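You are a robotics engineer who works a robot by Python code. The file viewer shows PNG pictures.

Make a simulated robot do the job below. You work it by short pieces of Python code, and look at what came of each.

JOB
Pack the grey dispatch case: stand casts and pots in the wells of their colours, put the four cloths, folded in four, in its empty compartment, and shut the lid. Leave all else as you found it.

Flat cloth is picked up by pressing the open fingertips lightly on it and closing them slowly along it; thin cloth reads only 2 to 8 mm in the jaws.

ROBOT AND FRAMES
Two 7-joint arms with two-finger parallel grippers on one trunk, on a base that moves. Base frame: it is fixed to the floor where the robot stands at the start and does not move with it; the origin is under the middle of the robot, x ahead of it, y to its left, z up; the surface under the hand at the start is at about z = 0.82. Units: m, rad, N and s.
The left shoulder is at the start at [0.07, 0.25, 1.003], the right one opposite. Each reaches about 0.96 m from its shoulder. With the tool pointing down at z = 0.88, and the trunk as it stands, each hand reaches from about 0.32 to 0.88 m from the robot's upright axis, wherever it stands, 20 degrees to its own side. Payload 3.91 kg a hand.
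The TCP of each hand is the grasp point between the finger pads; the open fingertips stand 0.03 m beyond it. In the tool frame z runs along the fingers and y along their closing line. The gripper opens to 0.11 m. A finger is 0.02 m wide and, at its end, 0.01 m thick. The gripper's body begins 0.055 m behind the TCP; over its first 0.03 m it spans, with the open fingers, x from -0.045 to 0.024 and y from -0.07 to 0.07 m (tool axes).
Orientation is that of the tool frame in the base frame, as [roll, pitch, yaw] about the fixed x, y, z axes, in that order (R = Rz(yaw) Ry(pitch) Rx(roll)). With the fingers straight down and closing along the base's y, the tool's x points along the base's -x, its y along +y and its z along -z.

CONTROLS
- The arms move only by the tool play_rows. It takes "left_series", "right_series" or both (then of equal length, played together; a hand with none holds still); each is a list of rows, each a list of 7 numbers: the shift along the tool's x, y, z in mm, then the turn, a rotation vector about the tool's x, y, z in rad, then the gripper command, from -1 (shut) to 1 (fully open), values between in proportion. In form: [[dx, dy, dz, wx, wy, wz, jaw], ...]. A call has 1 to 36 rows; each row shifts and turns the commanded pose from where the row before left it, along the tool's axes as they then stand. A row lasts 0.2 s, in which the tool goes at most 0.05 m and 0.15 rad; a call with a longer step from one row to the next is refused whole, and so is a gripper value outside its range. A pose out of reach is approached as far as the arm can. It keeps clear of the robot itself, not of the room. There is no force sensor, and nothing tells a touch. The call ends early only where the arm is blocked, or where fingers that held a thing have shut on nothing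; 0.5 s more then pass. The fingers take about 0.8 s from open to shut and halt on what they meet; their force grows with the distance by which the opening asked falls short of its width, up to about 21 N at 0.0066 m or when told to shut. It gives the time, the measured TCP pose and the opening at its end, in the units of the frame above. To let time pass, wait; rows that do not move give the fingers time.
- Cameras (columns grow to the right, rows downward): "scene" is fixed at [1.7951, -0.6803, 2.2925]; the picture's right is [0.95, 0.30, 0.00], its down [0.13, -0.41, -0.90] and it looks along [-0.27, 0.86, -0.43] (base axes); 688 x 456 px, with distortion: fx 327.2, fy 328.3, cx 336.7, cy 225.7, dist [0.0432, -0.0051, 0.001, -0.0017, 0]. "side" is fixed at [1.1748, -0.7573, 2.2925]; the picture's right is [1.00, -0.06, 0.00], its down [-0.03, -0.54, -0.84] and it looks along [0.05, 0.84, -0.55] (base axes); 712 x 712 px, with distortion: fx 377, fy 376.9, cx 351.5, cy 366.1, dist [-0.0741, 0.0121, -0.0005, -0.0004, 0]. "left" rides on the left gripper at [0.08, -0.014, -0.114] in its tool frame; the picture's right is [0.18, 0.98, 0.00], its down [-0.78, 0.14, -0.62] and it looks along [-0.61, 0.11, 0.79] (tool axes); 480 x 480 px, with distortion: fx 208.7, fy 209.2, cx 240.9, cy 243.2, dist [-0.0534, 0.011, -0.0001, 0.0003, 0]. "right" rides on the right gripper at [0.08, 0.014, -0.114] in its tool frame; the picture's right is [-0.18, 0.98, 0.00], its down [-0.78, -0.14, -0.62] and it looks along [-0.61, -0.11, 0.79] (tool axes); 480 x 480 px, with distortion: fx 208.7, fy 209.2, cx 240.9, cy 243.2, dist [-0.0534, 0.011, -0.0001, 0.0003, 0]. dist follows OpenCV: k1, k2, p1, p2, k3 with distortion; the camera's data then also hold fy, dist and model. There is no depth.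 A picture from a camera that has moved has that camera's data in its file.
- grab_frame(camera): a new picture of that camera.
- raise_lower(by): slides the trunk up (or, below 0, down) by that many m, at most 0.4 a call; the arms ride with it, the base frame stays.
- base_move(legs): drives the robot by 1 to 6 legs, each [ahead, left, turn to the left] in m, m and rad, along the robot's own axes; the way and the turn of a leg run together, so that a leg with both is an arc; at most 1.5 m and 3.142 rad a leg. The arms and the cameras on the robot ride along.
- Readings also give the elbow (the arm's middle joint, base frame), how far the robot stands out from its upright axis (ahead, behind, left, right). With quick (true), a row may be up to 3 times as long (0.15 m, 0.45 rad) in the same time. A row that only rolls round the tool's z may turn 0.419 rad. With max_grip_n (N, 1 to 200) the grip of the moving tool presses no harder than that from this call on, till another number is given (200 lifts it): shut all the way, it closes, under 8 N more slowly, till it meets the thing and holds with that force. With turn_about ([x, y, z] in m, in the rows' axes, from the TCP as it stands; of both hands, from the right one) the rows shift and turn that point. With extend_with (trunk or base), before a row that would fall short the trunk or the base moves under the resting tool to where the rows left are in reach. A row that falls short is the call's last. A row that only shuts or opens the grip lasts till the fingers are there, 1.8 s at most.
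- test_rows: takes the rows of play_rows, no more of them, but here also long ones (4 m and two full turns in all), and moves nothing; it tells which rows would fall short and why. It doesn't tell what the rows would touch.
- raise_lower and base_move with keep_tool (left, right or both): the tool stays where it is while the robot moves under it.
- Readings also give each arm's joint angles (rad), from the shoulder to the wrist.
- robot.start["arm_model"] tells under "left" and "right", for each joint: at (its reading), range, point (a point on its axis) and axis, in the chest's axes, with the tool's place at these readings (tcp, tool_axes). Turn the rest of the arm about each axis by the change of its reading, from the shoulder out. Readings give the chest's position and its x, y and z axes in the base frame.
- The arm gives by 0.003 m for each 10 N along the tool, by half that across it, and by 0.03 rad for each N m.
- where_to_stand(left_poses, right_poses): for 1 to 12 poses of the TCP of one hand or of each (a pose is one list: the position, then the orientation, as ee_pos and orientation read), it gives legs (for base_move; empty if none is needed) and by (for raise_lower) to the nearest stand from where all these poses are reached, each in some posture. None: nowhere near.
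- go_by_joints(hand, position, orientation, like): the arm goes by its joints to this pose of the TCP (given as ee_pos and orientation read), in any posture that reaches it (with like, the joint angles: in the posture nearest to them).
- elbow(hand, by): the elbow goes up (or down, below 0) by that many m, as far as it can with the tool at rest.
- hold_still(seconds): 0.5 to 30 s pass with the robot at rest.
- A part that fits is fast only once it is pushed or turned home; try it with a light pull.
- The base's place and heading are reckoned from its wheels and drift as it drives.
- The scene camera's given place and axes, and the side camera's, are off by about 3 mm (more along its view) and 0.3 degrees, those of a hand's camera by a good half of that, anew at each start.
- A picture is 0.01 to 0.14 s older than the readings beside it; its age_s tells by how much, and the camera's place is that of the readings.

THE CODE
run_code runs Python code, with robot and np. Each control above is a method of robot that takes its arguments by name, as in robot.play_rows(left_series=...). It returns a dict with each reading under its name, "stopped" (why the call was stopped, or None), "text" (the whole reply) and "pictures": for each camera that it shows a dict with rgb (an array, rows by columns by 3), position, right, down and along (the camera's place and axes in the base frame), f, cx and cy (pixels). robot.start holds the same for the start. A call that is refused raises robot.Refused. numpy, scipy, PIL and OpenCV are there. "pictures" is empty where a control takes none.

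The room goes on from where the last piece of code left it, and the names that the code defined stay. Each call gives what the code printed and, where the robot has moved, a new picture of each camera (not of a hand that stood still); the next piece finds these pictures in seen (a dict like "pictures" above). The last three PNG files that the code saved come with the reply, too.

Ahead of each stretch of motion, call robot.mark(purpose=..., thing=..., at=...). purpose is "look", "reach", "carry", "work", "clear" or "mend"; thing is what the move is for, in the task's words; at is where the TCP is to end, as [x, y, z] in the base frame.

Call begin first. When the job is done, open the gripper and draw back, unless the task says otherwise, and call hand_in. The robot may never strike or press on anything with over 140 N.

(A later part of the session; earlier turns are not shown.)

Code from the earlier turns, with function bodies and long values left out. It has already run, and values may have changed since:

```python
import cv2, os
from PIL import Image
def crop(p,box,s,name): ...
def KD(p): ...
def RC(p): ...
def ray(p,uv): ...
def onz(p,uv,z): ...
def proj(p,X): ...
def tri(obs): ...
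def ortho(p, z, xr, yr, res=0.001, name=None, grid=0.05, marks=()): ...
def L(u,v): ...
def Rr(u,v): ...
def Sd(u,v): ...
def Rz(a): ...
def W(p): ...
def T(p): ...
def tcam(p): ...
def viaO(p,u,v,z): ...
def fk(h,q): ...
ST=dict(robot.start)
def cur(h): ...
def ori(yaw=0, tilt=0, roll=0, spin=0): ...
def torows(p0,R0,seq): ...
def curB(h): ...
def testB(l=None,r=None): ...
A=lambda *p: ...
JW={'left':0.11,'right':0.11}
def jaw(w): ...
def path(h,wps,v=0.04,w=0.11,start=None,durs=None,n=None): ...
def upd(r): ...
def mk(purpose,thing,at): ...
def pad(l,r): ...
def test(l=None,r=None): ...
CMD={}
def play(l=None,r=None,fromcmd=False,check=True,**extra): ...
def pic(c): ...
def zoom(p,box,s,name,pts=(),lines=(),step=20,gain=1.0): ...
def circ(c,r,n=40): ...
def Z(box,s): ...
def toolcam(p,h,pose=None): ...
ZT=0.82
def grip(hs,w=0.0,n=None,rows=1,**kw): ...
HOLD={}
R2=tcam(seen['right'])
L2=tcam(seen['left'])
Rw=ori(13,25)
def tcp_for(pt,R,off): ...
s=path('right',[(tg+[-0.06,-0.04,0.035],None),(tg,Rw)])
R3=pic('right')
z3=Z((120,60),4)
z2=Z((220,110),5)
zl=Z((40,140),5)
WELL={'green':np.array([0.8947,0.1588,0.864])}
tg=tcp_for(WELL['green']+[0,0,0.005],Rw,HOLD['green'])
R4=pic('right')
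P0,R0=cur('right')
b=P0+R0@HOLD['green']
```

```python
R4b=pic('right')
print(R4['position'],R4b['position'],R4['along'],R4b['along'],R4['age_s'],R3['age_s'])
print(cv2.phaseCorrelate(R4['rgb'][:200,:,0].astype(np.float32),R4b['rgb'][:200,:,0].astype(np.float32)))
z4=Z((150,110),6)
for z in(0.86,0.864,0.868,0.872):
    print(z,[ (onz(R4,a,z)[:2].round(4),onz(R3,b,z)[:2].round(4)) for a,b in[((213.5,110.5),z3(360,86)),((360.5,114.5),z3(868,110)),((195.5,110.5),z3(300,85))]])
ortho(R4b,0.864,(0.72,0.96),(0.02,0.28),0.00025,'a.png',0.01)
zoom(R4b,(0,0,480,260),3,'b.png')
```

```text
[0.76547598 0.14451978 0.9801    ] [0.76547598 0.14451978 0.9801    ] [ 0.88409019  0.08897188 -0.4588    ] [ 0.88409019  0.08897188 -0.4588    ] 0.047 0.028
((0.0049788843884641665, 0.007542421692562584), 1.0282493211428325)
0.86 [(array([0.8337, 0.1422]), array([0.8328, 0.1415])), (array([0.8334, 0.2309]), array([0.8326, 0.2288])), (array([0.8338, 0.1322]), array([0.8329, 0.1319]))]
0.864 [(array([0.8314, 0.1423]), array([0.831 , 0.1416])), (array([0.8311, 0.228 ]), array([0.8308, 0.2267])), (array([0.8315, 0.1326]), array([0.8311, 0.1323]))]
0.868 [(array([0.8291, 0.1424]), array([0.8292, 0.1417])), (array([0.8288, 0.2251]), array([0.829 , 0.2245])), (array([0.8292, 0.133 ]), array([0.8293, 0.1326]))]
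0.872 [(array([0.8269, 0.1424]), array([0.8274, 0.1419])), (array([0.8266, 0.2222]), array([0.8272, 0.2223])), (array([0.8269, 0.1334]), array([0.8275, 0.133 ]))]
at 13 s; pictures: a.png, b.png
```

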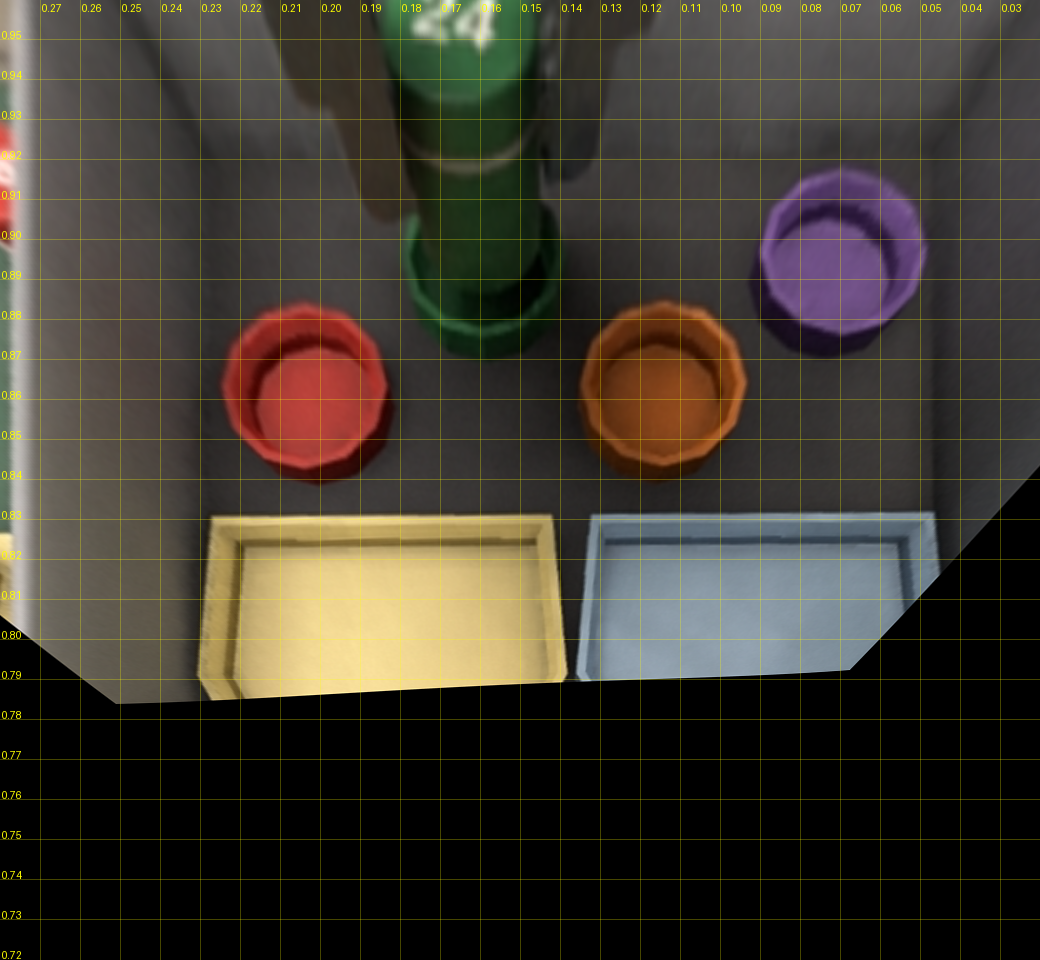

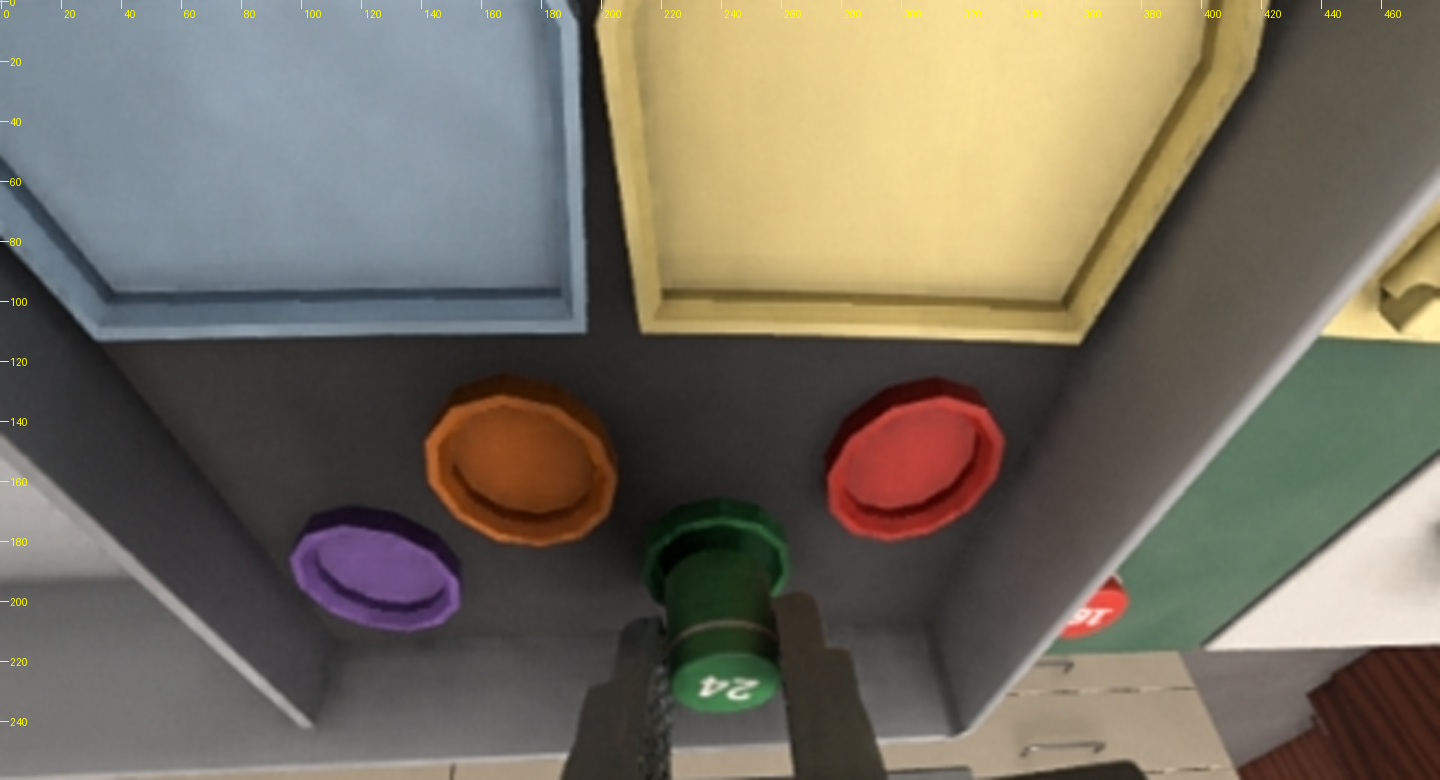

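```python
WELL={'green':np.array([0.8965,0.1593,0.865]),'red':np.array([0.8633,0.2038,0.865]),'orange':np.array([0.8637,0.1143,0.865]),'purple':np.array([0.8968,0.069,0.865])}
tg=tcp_for([0.896,0.1593,0.8575],Rw,HOLD['green'])
mk('carry','green pot',tg)
play(None,path('right',[(tg,Rw)],v=0.01))
Rx=pic('right')
mk('clear','green pot',tg+[-0.03,0,0.06])
grip(['right'],0.042)
Ry=pic('right')
Rg=ori(0,25)
pp_=np.array([0.6077,-0.1458,ZT+0.024])-0.022*Rg[:,2]
Rr_=ori(-40,25)
rp_=np.array([0.935,0.30,ZT+0.024])-0.022*Rr_[:,2]
sr=path('right',[(tg+[-0.012,-0.003,0.04],None),(np.array([0.76,0.04,0.985]),None),(pp_+[0,0,0.075],Rg,0.055)])
sl=path('left',[(rp_+[-0.035,0.03,0.085],Rr_,0.055)],n=len(sr))
print(test(sl+path('left',[(rp_,Rr_)],start=sl[-1]),sr+path('right',[(pp_,Rg)],start=sr[-1])))
play(None,sr[:3])
mk('reach','purple pot and red pot',pp_)
sl=path('left',[(rp_+[-0.035,0.03,0.085],Rr_,0.055)],n=len(sr)-3)
play(sl,sr[3:])
a=zoom(Rx,(170,130,310,260),4,None);b=zoom(Ry,(170,130,310,260),4,None)
def hcat(ims,name):
    I=Image.new('RGB',(sum(i.width for i in ims),max(i.height for i in ims)));x=0
    for i in ims: I.paste(i,(x,0));x+=i.width
    I.save(name)
hcat([a,b],'a.png')
```

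```text
right t=14.0 [0.8866 0.1575 0.9012] err mm [-0.2 -0.2  2.4] ang [-0.003 -0.002 -0.004] w 0.0271
grip [('right', 0.0421, array([0.8866, 0.1577, 0.899 ]))] None t 14.7
every row is in reach
right t=15.7 [0.8508 0.135  0.9588] err mm [-0.3 -0.8  0.7] ang [ 0.001 -0.004 -0.001] w 0.0421
left t=19.0 [0.8918 0.3354 0.9501] err mm [-1.1 -0.6  1.2] ang [ 0.     0.003 -0.   ] w 0.054
right t=19.0 [ 0.5989 -0.146   0.9392] err mm [ 0.5 -0.2  0.3] ang [0.001 0.005 0.008] w 0.0541
at 19 s; pictures: scene, right, left, side, a.png
```

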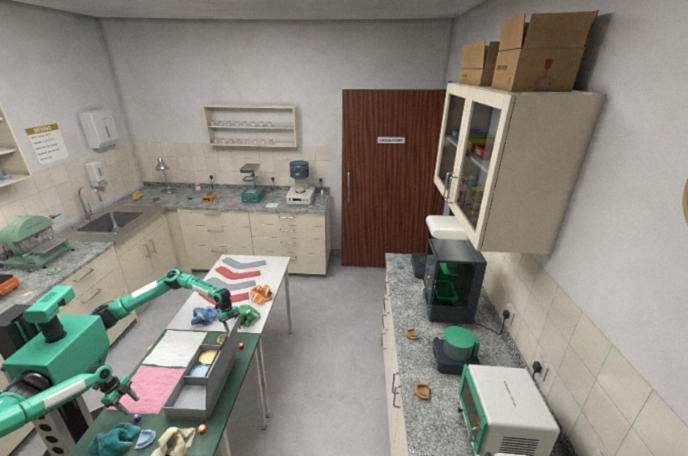

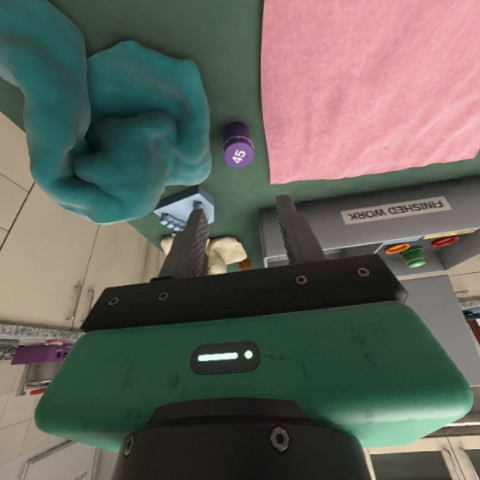

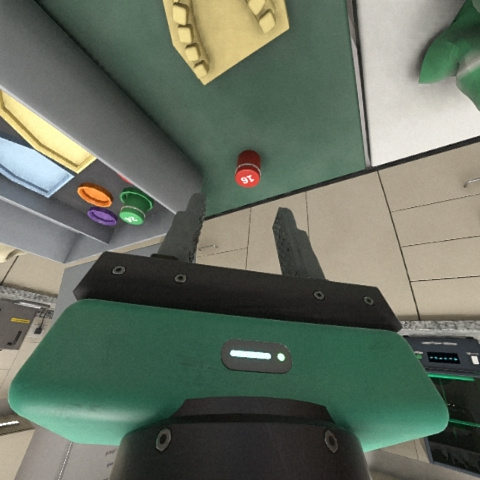

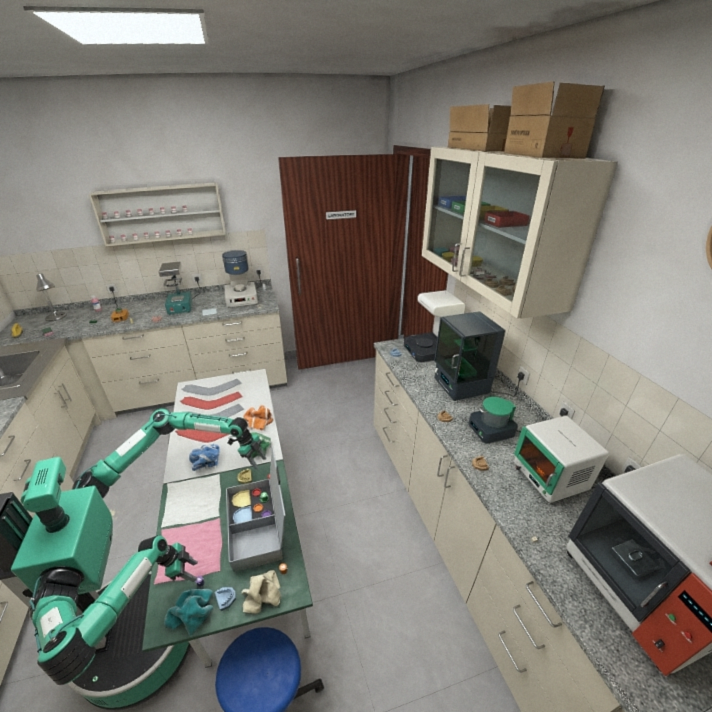

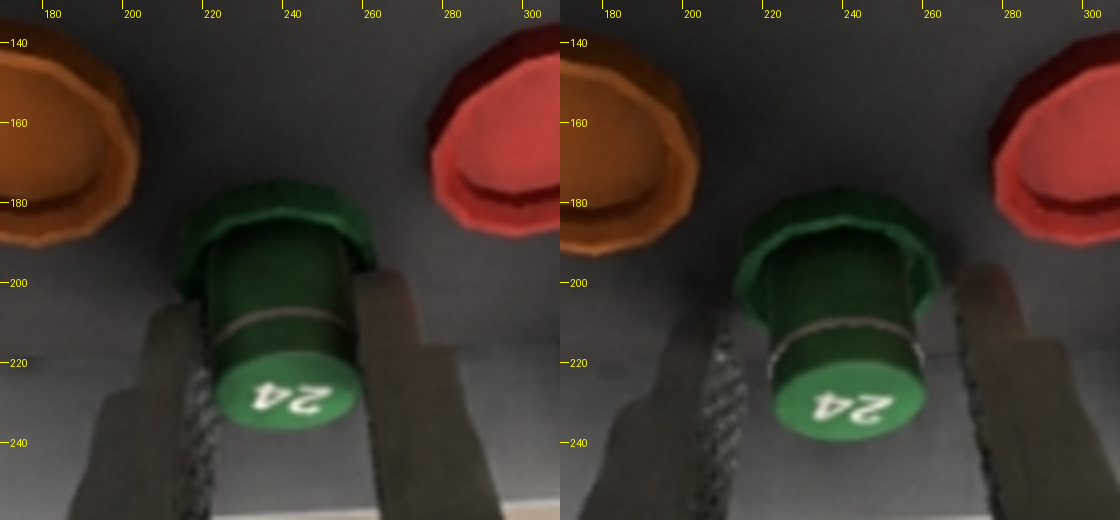

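```python
R5=tcam(seen['right']); L5=tcam(seen['left'])
def orth(p,z,c,half,res,grid=0.01,marks=()):
    ortho(p,z,(c[0]-half,c[0]+half),(c[1]-half,c[1]+half),res,'/tmp/_o.png',grid,marks); return Image.open('/tmp/_o.png').copy()
hcat([orth(R5,0.851,(0.61,-0.145),0.06,0.0002),orth(L5,0.851,(0.93,0.30),0.06,0.0002)],'a.png')
zoom(L5,(0,0,330,280),4,'b.png')
zl5=Z((0,0),4)
```

```text
at 19 s; pictures: _o.png, a.png, b.png
```

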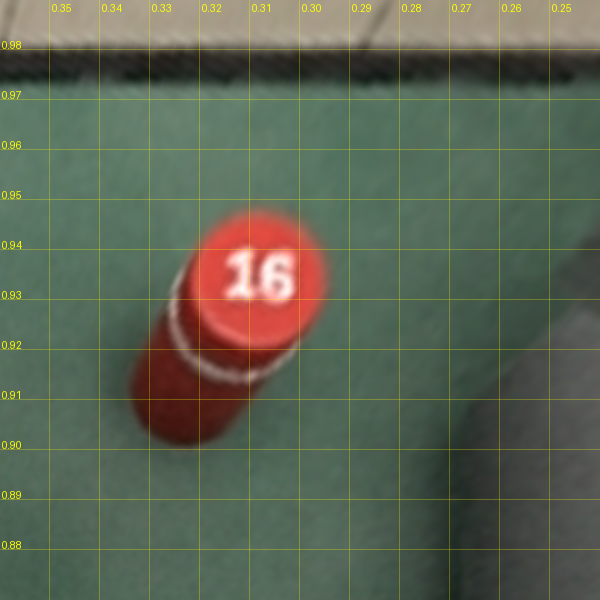

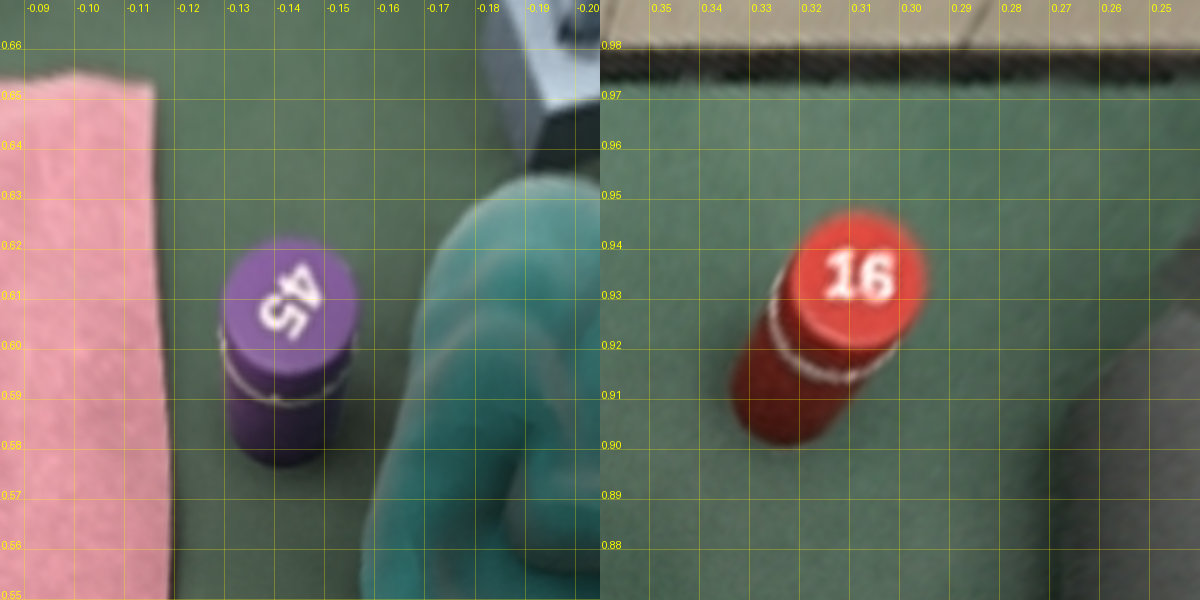

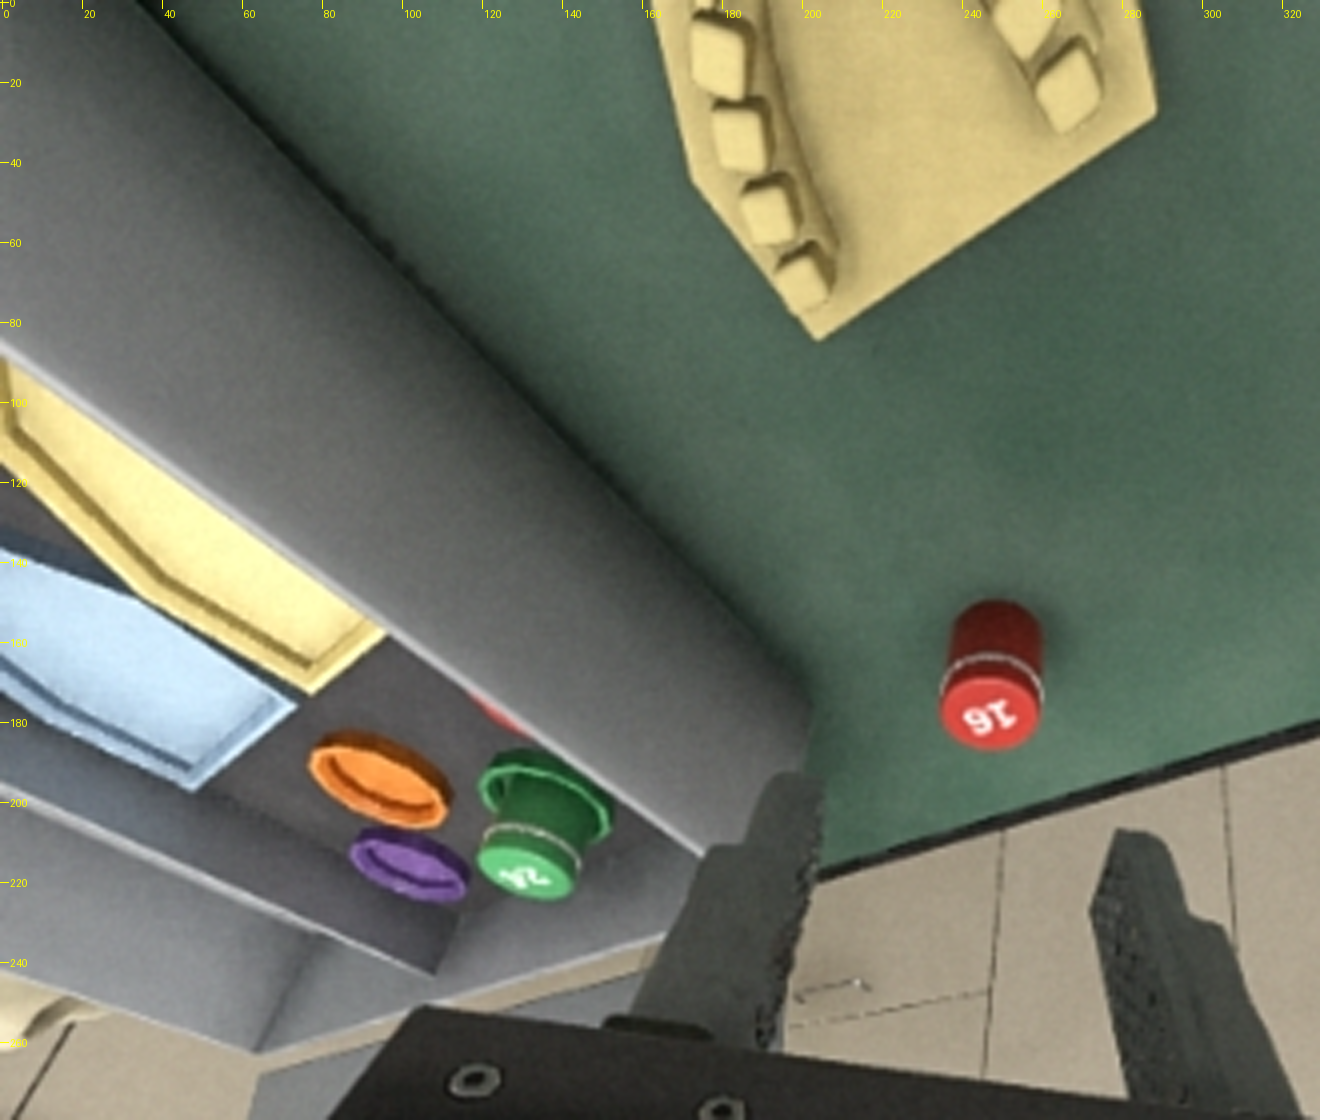

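```python
X,e=tri([(L5,proj(L5,np.array([0.934,0.308,0.851]))),(L2,zl(707,571))]);print(X,e)
X,e=tri([(L5,zl5(818,340)),(L2,zl(738,415))]);print('cast FR',X,e)
X,e=tri([(L5,zl5(1157,112)),(L2,zl(882,440))]);print('cast FL',X,e)
X,e=tri([(L5,zl5(312,694)),(L2,zl(362,378))]);print('yFR',X,e)
X,e=tri([(L5,zl5(297,706)),(L2,zl(345,372))]);print('bFL',X,e)
```

```text
[0.93660261 0.3062446  0.84755457] [array([-0. , -0.2]), array([-0. ,  0.1])]
cast FR [0.84351632 0.31661892 0.83062789] [array([-0.2,  0.7]), array([ 0.2, -0.1])]
cast FL [0.84216195 0.3895275  0.83485715] [array([-0.1,  0.1]), array([0., 0.])]
yFR [0.83290685 0.14973313 0.86307225] [array([0.4, 1.4]), array([ 0.3, -0.6])]
bFL [0.83209865 0.14173479 0.86320032] [array([0.1, 0.5]), array([ 0.1, -0.2])]
at 19 s; pictures: none, as the robot has not moved
```

```python
import functools
_play=play
def play(l=None,r=None,fromcmd=True,**k): return _play(l,r,fromcmd=fromcmd,**k)
_path=path
def path(h,wps,start=None,**k):
    if start is None and h in CMD: start=(*CMD[h],JW[h])
    return _path(h,wps,start=start,**k)
ppb=np.array([0.6087,-0.143,0.821]); rpb=np.array([0.9355,0.307,0.819])
pp_=ppb+[0,0,0.0225]-0.022*Rg[:,2]; rp_=rpb+[0,0,0.0235]-0.022*Rr_[:,2]
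mk('reach','purple pot and red pot',pp_)
sl=path('left',[(rp_+[-0.006,0.005,0.03],None,0.046),(rp_,Rr_)],v=0.03)
sr=path('right',[(pp_+[0,0,0.03],None,0.039),(pp_,Rg)],v=0.03,n=len(sl))
play(sl,sr)
grip(['left','right'],0,9)
Rx=pic('right');Lx=pic('left')
def potl(b): return [circ(b,0.0135),circ(np.array(b)+[0,0,0.03],0.0135)]
hcat([zoom(Rx,(180,160,300,260),5,None,lines=potl(ppb)),zoom(Lx,(180,160,300,260),5,None,lines=potl(rpb))],'a.png')
```

```text
left t=20.5 [0.9272 0.3114 0.8635] err mm [-1.2 -1.6  1.1] ang [ 0.001 -0.001 -0.002] w 0.046
right t=20.5 [ 0.6002 -0.1435  0.8626] err mm [ 0.8 -0.5 -0.8] ang [0.001 0.    0.001] w 0.0387
grip [('left', 0.0271, array([0.927 , 0.3119, 0.8633])), ('right', 0.0269, array([ 0.5998, -0.1436,  0.8631]))] None t 21.8
at 22 s; pictures: scene, right, left, side, a.png
```

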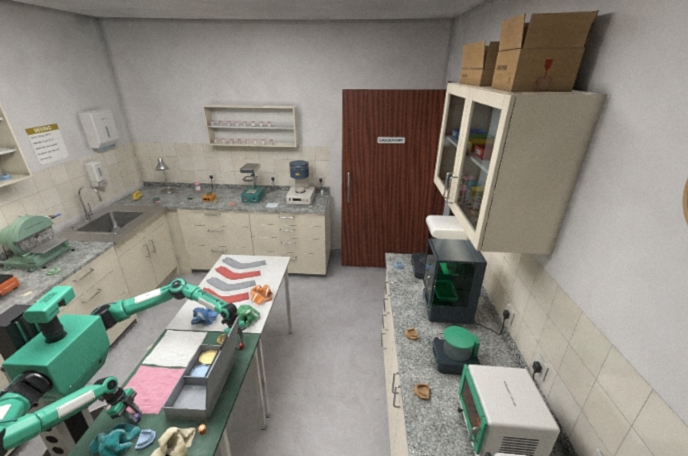

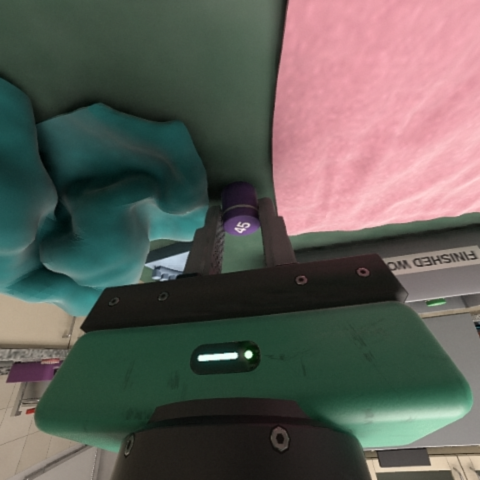

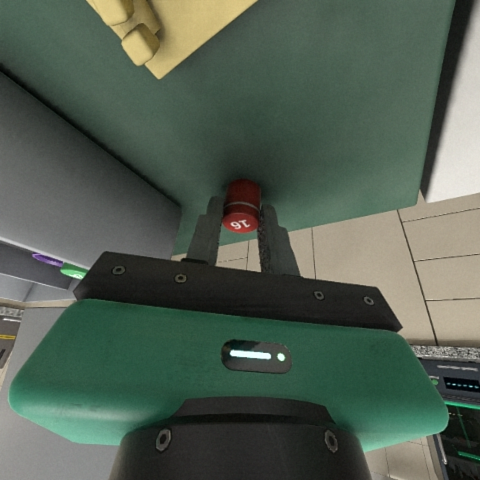

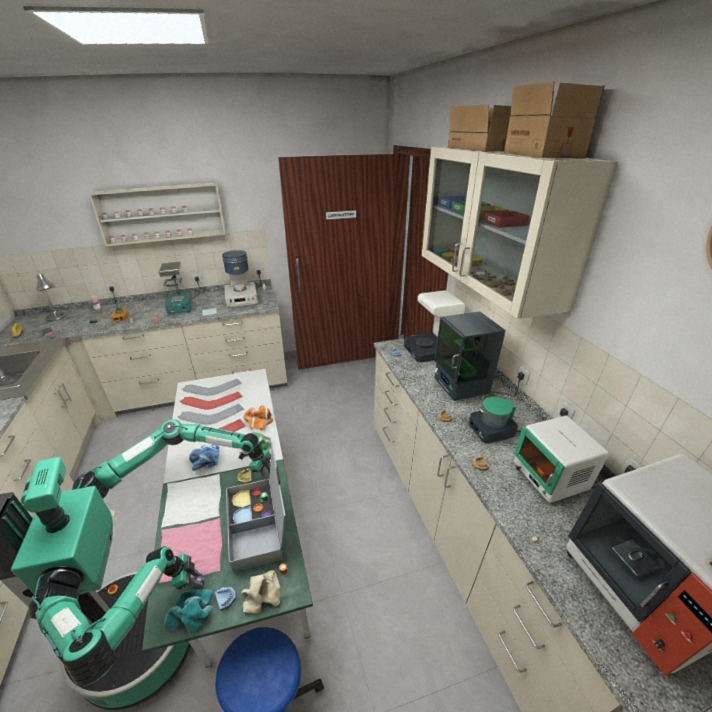

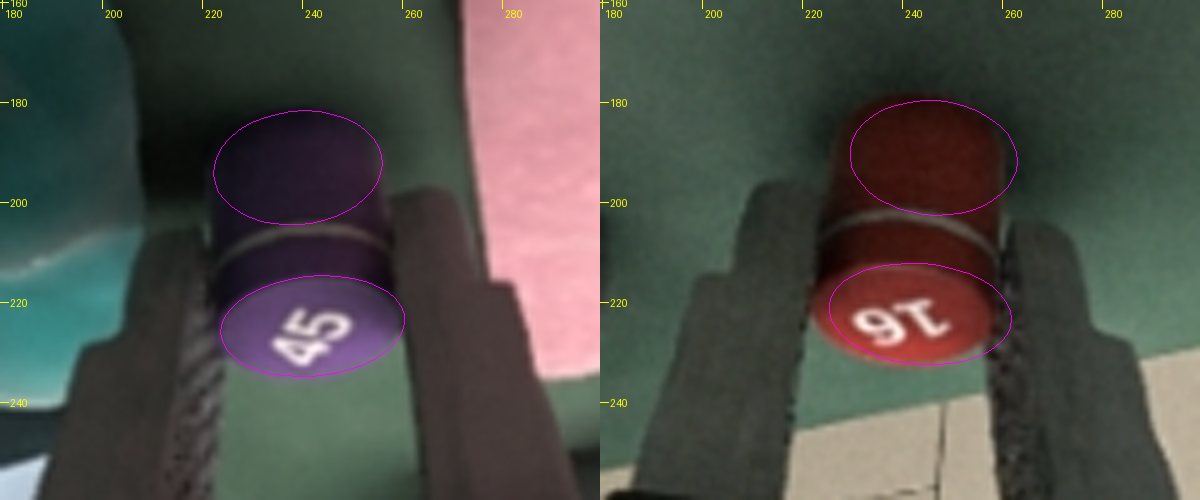

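```python
for k,h,b in(('purple','right',ppb),('red','left',rpb)):
    P0,R0=cur(h); o_=R0.T@(b-P0); print(o_); o_[1]=-0.0004 if h=='right' else -0.0003; HOLD[k]=o_
R25=ori(0,25)
tg=tcp_for(WELL['purple']+[0,0.001,0.038],R25,HOLD['purple'])
sr=path('right',[(pp_+[0.008,0,0.06],None),(np.array([0.76,-0.01,0.99]),None),(tg+[-0.02,-0.003,0.02],None),(tg,R25)])
sl=path('left',[(rp_+[-0.012,0.008,0.05],None),(np.array([0.85,0.32,0.975]),ori(-10,25))],n=len(sr))
mk('carry','purple pot',tg)
play(sl,sr)
Rx=pic('right')
ortho(Rx,0.865,(0.80,0.96),(0.0,0.24),0.00025,'a.png',0.01)
```

```text
[0.00947214 0.00049123 0.0419829 ]
[0.0097962  0.00177169 0.04427295]
left t=25.6 [0.8496 0.3188 0.9757] err mm [-0.4 -1.2  0.7] ang [-0.001  0.001  0.   ] w 0.0271
right t=25.6 [0.8882 0.0701 0.9448] err mm [ 0.6 -0.3 -0.3] ang [-0.001  0.005  0.002] w 0.0269
at 26 s; pictures: scene, right, left, side, a.png
```

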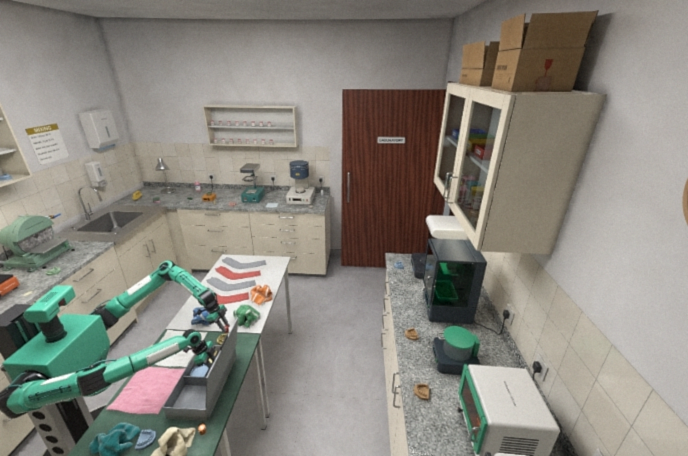

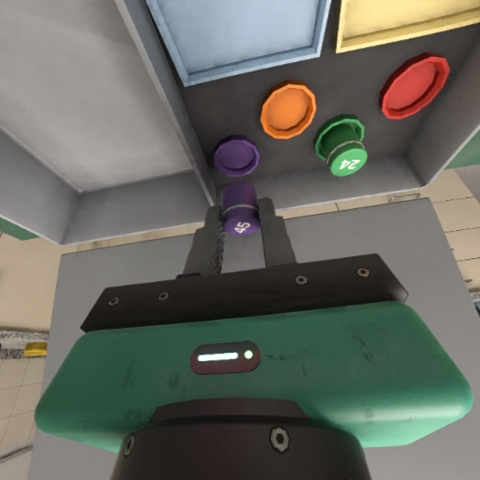

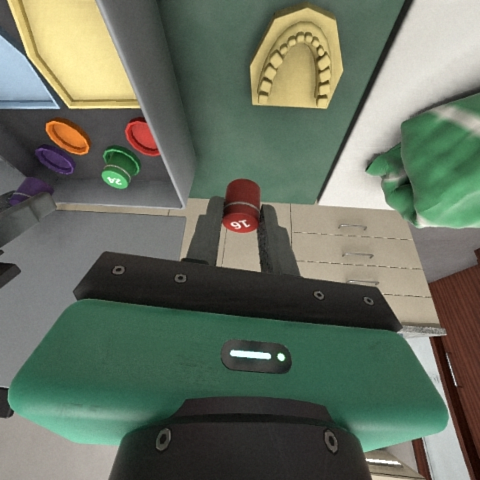

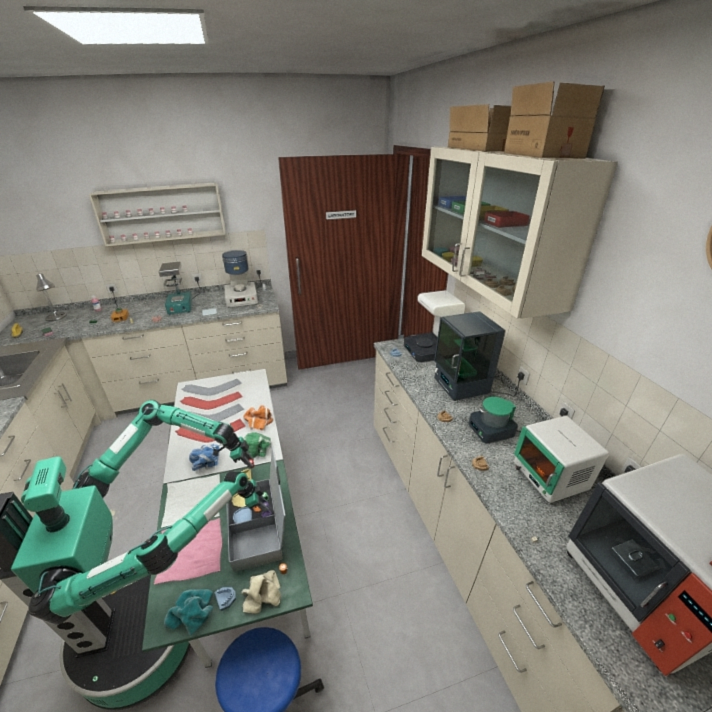

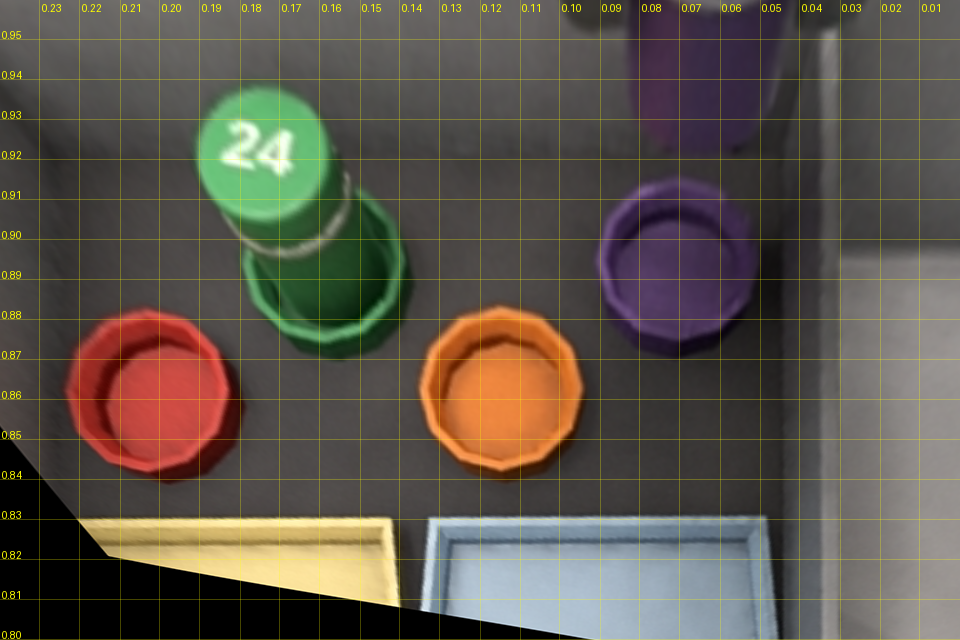

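```python
tg=tcp_for([0.895,0.0713,0.8598],R25,HOLD['purple'])
mk('carry','purple pot',tg)
play(None,path('right',[(tg+[0,0,0.012],None),(tg,R25,None,0.008)],v=0.02))
Rx=pic('right')
mk('clear','purple pot',tg+[0,0,0.05])
grip(['right'],0.033)
Ry=pic('right')
play(None,path('right',[(tg+[-0.004,0,0.03],None),(tg+[-0.02,-0.005,0.065],None,0.04)],v=0.03))
Ro=ori(45,25)
opb=np.array([0.932,-0.185,0.821]); op_=opb+[0,0,0.0225]-0.022*Ro[:,2]
sr=path('right',[(np.array([0.84,-0.10,0.985]),ori(25,25)),(op_+[-0.015,-0.015,0.085],Ro,0.046)])
LW=np.array([0.002,0.008,-0.002])
tl=tcp_for(WELL['red']+LW+[0,-0.002,0.04],R25,HOLD['red'])
sl=path('left',[(tl+[-0.005,0.03,0.025],None),(tl,R25)],n=len(sr))
print(test(None,sr+path('right',[(op_,Ro)],start=sr[-1])))
mk('carry','red pot',tl)
play(sl,sr)
hcat([zoom(Rx,(170,130,310,260),4,None),zoom(Ry,(170,130,310,260),4,None)],'a.png')
Lx=pic('left');Rx=pic('right')
ortho(Lx,0.863,(0.80,0.96),(0.04,0.28),0.00025,'b.png',0.01)
ortho(Rx,0.851,(0.85,1.0),(-0.28,-0.1),0.00025,'c.png',0.01)
```

```text
right t=26.8 [0.8866 0.0722 0.9029] err mm [0.7 0.5 1. ] ang [-0.001  0.005  0.002] w 0.0269
grip [('right', 0.033, array([0.8865, 0.0721, 0.9013]))] None t 27.6
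right t=28.7 [0.866  0.0661 0.9663] err mm [ 0.2 -0.6 -0.6] ang [0.004 0.003 0.001] w 0.04
right hand would fall short: row 7, 8, 9 (row 7: joint 7 at its end (1 is at the shoulder); short by 0.029 m and 0.07 rad; another posture of the arm reaches the last pose; with extend_with the robot looks for a place from which the rows are in reach)
Traceback (most recent call last):
  File "code20", line 18, in <module>
    play(sl,sr)
    ~~~~^^^^^^^
  File "code18", line 4, in play
    def play(l=None,r=None,fromcmd=True,**k): return _play(l,r,fromcmd=fromcmd,**k)
                                                     ~~~~~^^^^^^^^^^^^^^^^^^^^^^^^^
  File "code6", line 50, in play
    if not t.startswith('every row'): raise RuntimeError(t)
                                      ^^^^^^^^^^^^^^^^^^^^^
RuntimeError: right hand would fall short: row 7, 8, 9 (row 7: joint 7 at its end (1 is at the shoulder); short by 0.029 m and 0.07 rad; another posture of the arm reaches the last pose; with extend_with the robot looks for a place from which the rows are in reach)
at 29 s; pictures: scene, right, side
```

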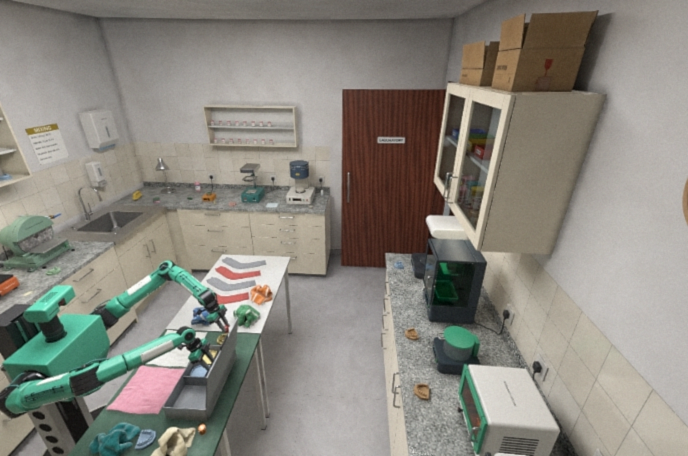

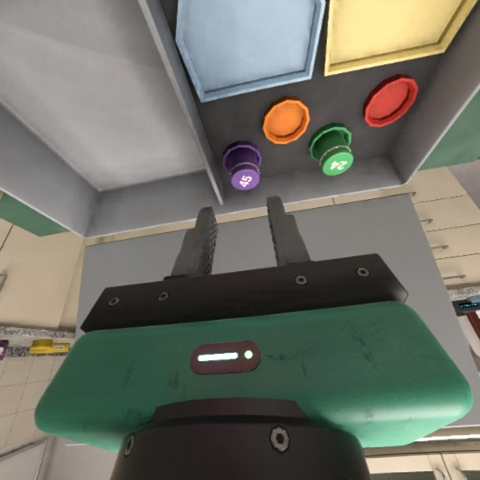

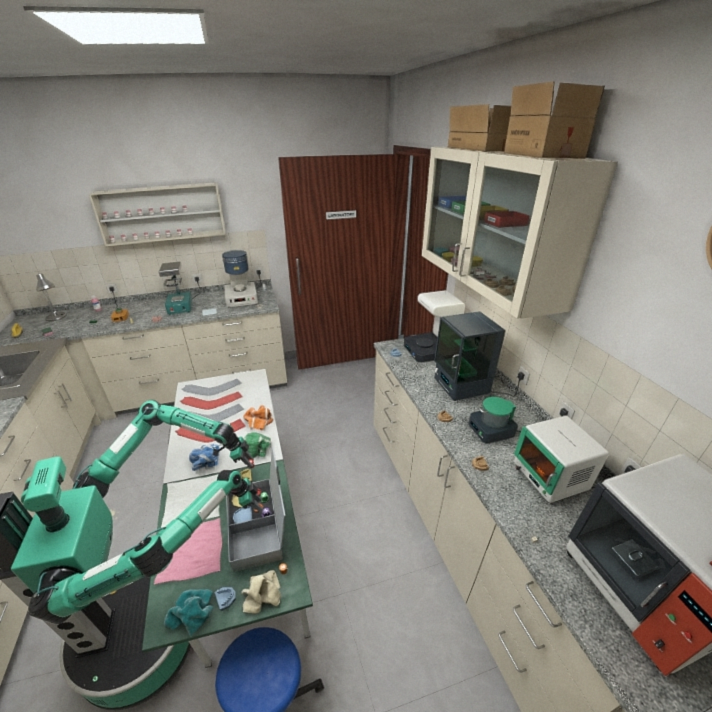

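```python
print(ST['right_joint angles'],ST['left_joint angles'])
for yw in(35,30,25,20):
    Ro=ori(yw,25); op_=opb+[0,0,0.0225]-0.022*Ro[:,2]
    sr=path('right',[(np.array([0.84,-0.10,0.985]),ori(yw/2,25)),(op_+[-0.015,-0.012,0.085],Ro,0.046)])
    print(yw,test(None,sr+path('right',[(op_,Ro)],start=sr[-1])))
```

```text
[2.005, 0.089, -1.972, 1.094, -1.377, 1.211, -2.168] [2.166, 0.627, -2.164, 1.398, 1.874, -1.063, 0.485]
35 right hand would fall short: row 8, 9 (row 8: joint 7 at its end (1 is at the shoulder); short by 0.03 m and 0.07 rad; another posture of the arm reaches the last pose; with extend_with the robot looks for a place from which the rows are in reach)
30 right hand would fall short: row 8, 9 (row 8: joint 7 at its end (1 is at the shoulder); short by 0.011 m and 0.017 rad; another posture of the arm reaches the last pose; with extend_with the robot looks for a place from which the rows are in reach)
25 right hand would fall short: row 9 (row 9: joint 7 at its end (1 is at the shoulder); short by 0.009 m and 0.017 rad; another posture of the arm reaches the last pose; with extend_with the robot looks for a place from which the rows are in reach)
20 every row is in reach
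at 29 s; pictures: scene, side
```

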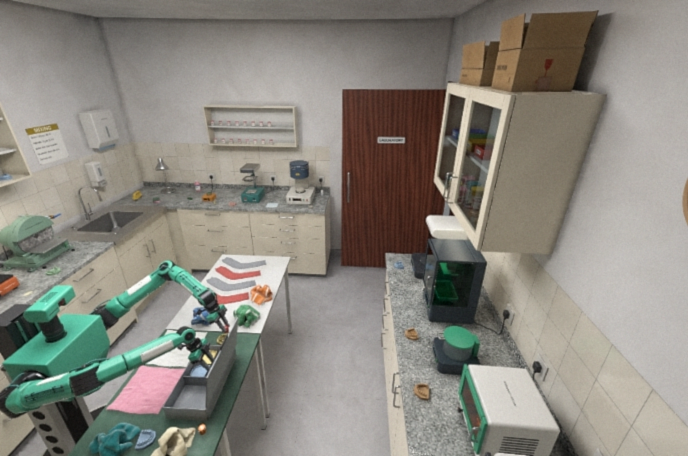

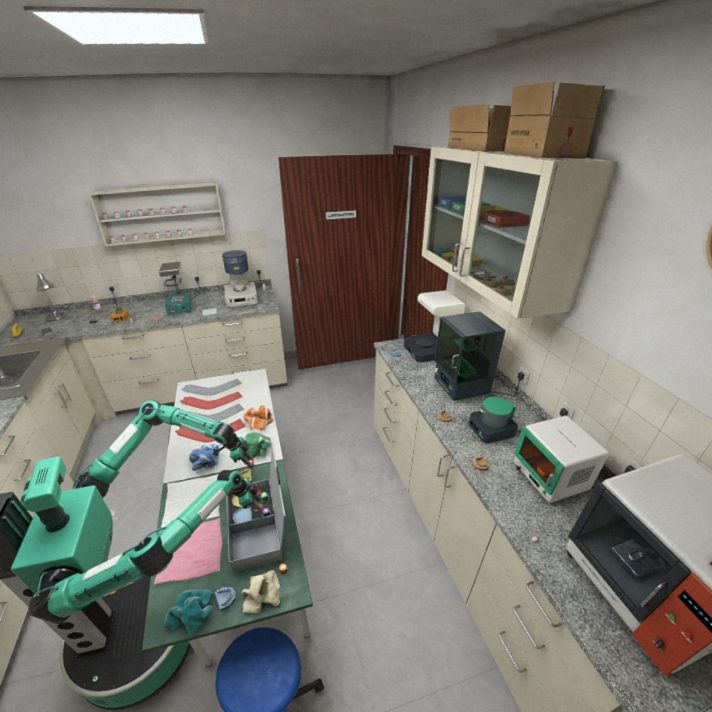

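```python
Ro=ori(20,25); op_=opb+[0,0,0.0225]-0.022*Ro[:,2]
sr=path('right',[(np.array([0.85,-0.10,0.98]),ori(10,25)),(op_+[-0.025,-0.012,0.085],Ro,0.042)])
tl=tcp_for(WELL['red']+LW+[0,-0.002,0.04],R25,HOLD['red'])
sl=path('left',[(tl+[-0.005,0.03,0.02],None),(tl,R25)],n=len(sr))
mk('carry','red pot',tl)
play(sl,sr)
Lx=pic('left');Rx=pic('right')
tc=toolcam(Rx,'right')
for uv in[(105,287),(80,330),(380,252),(408,300)]:
    d=ray(tc,uv); print((tc['position']+d*(0.024-tc['position'][0])/d[0]).round(4),(tc['position']+d*(0.015-tc['position'][0])/d[0]).round(4))
ortho(Lx,0.863,(0.80,0.96),(0.04,0.28),0.00025,'b.png',0.01)
ortho(Rx,0.851,(0.85,1.0),(-0.28,-0.1),0.00025,'c.png',0.01)
```

```text
left t=31.7 [0.8552 0.2096 0.9486] err mm [-0.3 -0.5  1.3] ang [-0.     0.002 -0.007] w 0.0271
right t=31.7 [ 0.8999 -0.199   0.9474] err mm [ 1.7  1.2 -1. ] ang [0.001 0.001 0.003] w 0.04
[ 0.024  -0.0535 -0.0576] [ 0.015  -0.0645 -0.0485]
[ 0.024  -0.0526 -0.0771] [ 0.015  -0.0634 -0.0711]
[ 0.024   0.0552 -0.0579] [ 0.015   0.0618 -0.0488]
[ 0.024   0.0528 -0.0784] [ 0.015   0.0589 -0.0727]
at 32 s; pictures: scene, right, left, side, b.png, c.png
```

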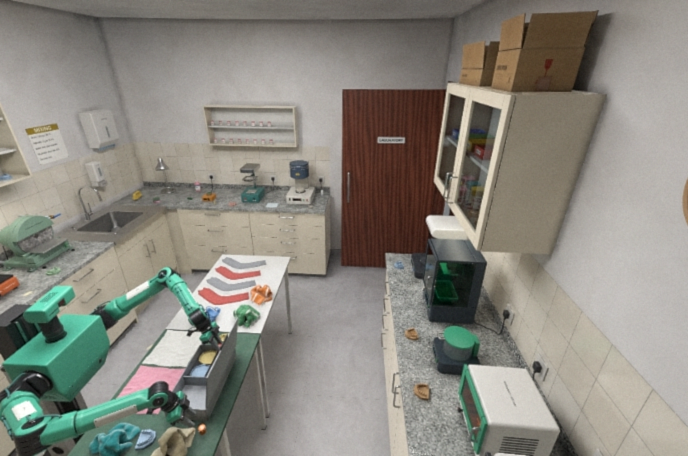

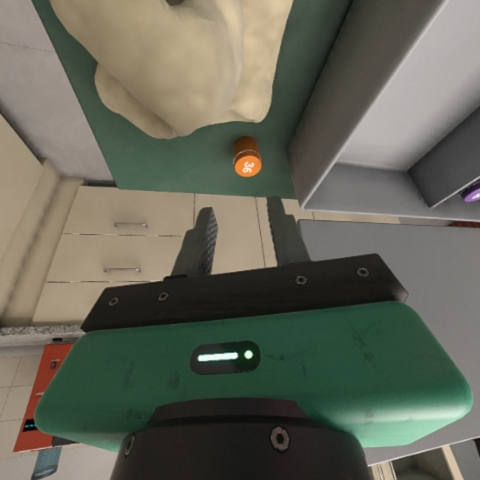

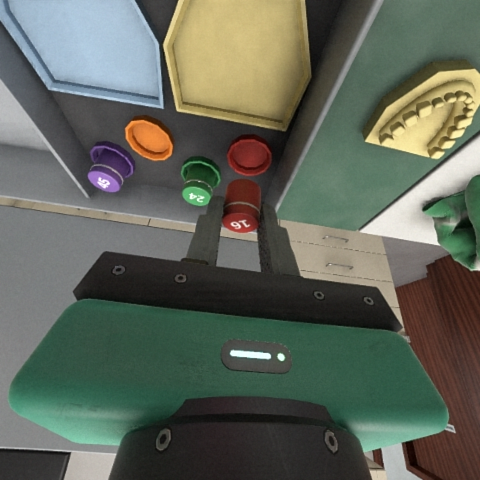

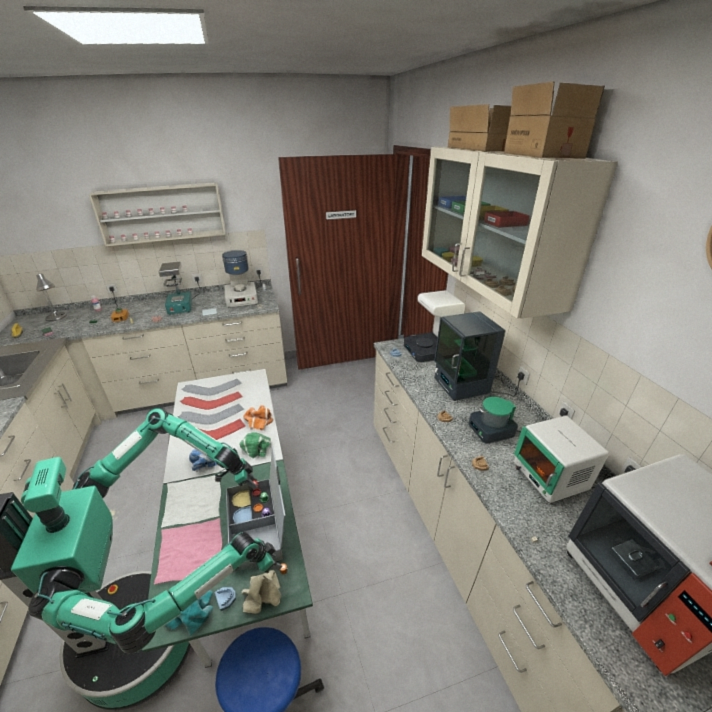

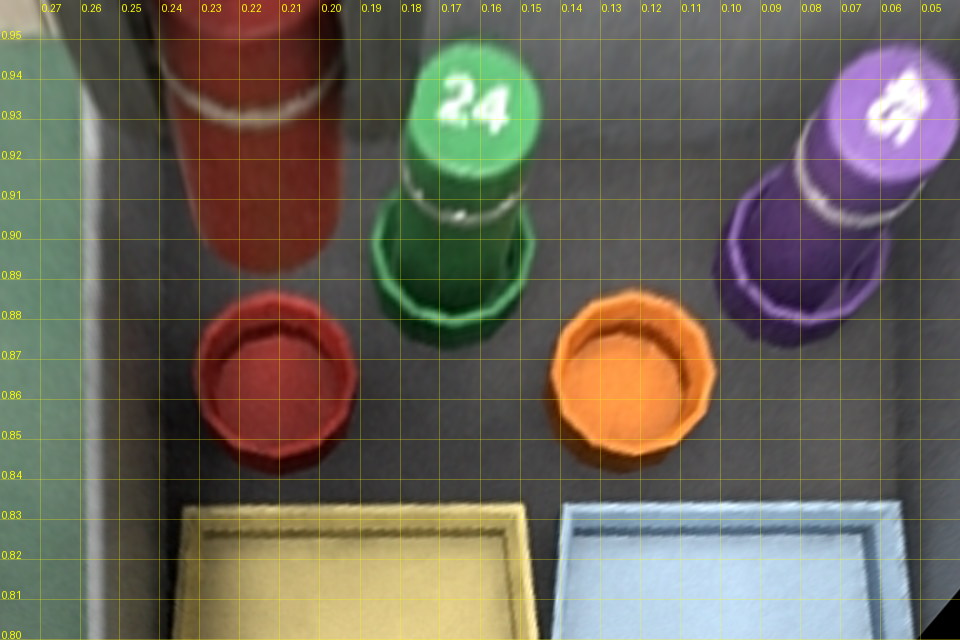

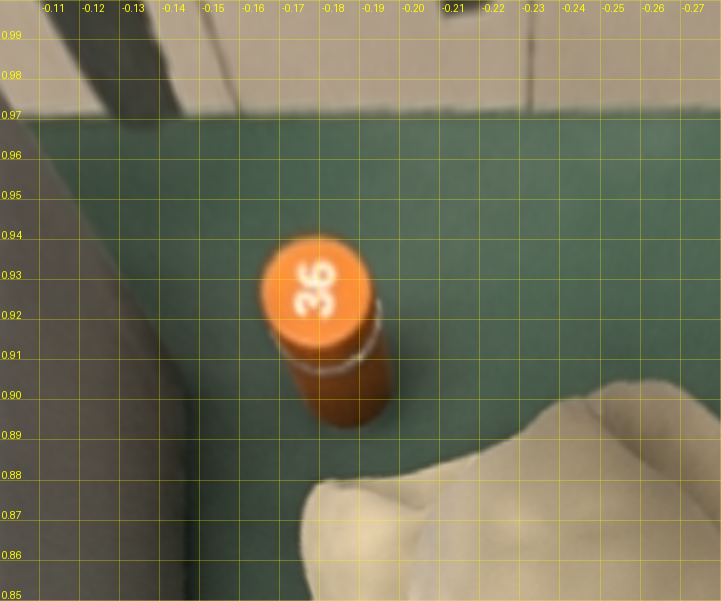

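```python
opb=np.array([0.9262,-0.1793,0.8215]); op_=opb+[0,0,0.0225]-0.022*Ro[:,2]
tl=tcp_for([0.8657,0.2103,0.8578],R25,HOLD['red'])
sl=path('left',[(tl+[0,0,0.013],None),(tl,R25,None,0.008)],v=0.02)
sr=path('right',[(op_+[-0.003,-0.001,0.03],None),(op_,Ro)],v=0.025,n=len(sl))
mk('carry','red pot',tl)
play(sl,sr)
Lx=pic('left')
mk('reach','orange pot',op_)
r=robot.play_rows(left_series=[[0,0,0,0,0,0,jaw(0.033)]],right_series=[[0,0,0,0,0,0,-1]],max_grip_n=9); upd(r); JW['left']=0.033;JW['right']=0
print(ST['left_gripper_width'],ST['right_gripper_width'],cur('left')[0],cur('right')[0])
Ly=pic('left');Rx=pic('right')
hcat([zoom(Lx,(180,150,300,260),4,None),zoom(Ly,(180,150,300,260),4,None),zoom(Rx,(180,150,300,260),4,None,lines=potl(opb))],'a.png')
ortho(L2,0.834,(0.74,0.88),(0.28,0.42),0.0002,'b.png',0.01)
```

```text
left t=33.1 [0.855  0.2102 0.9046] err mm [-0.8 -0.4  2.5] ang [ 0.001 -0.002 -0.006] w 0.0271
right t=33.1 [ 0.9185 -0.1809  0.8623] err mm [ 1.   1.6 -1.6] ang [0.001 0.001 0.003] w 0.04
0.0326 0.0271 [0.85541504 0.20916384 0.9029    ] [ 0.91819915 -0.18123048  0.8622    ]
at 34 s; pictures: scene, right, left, side, a.png, b.png
```

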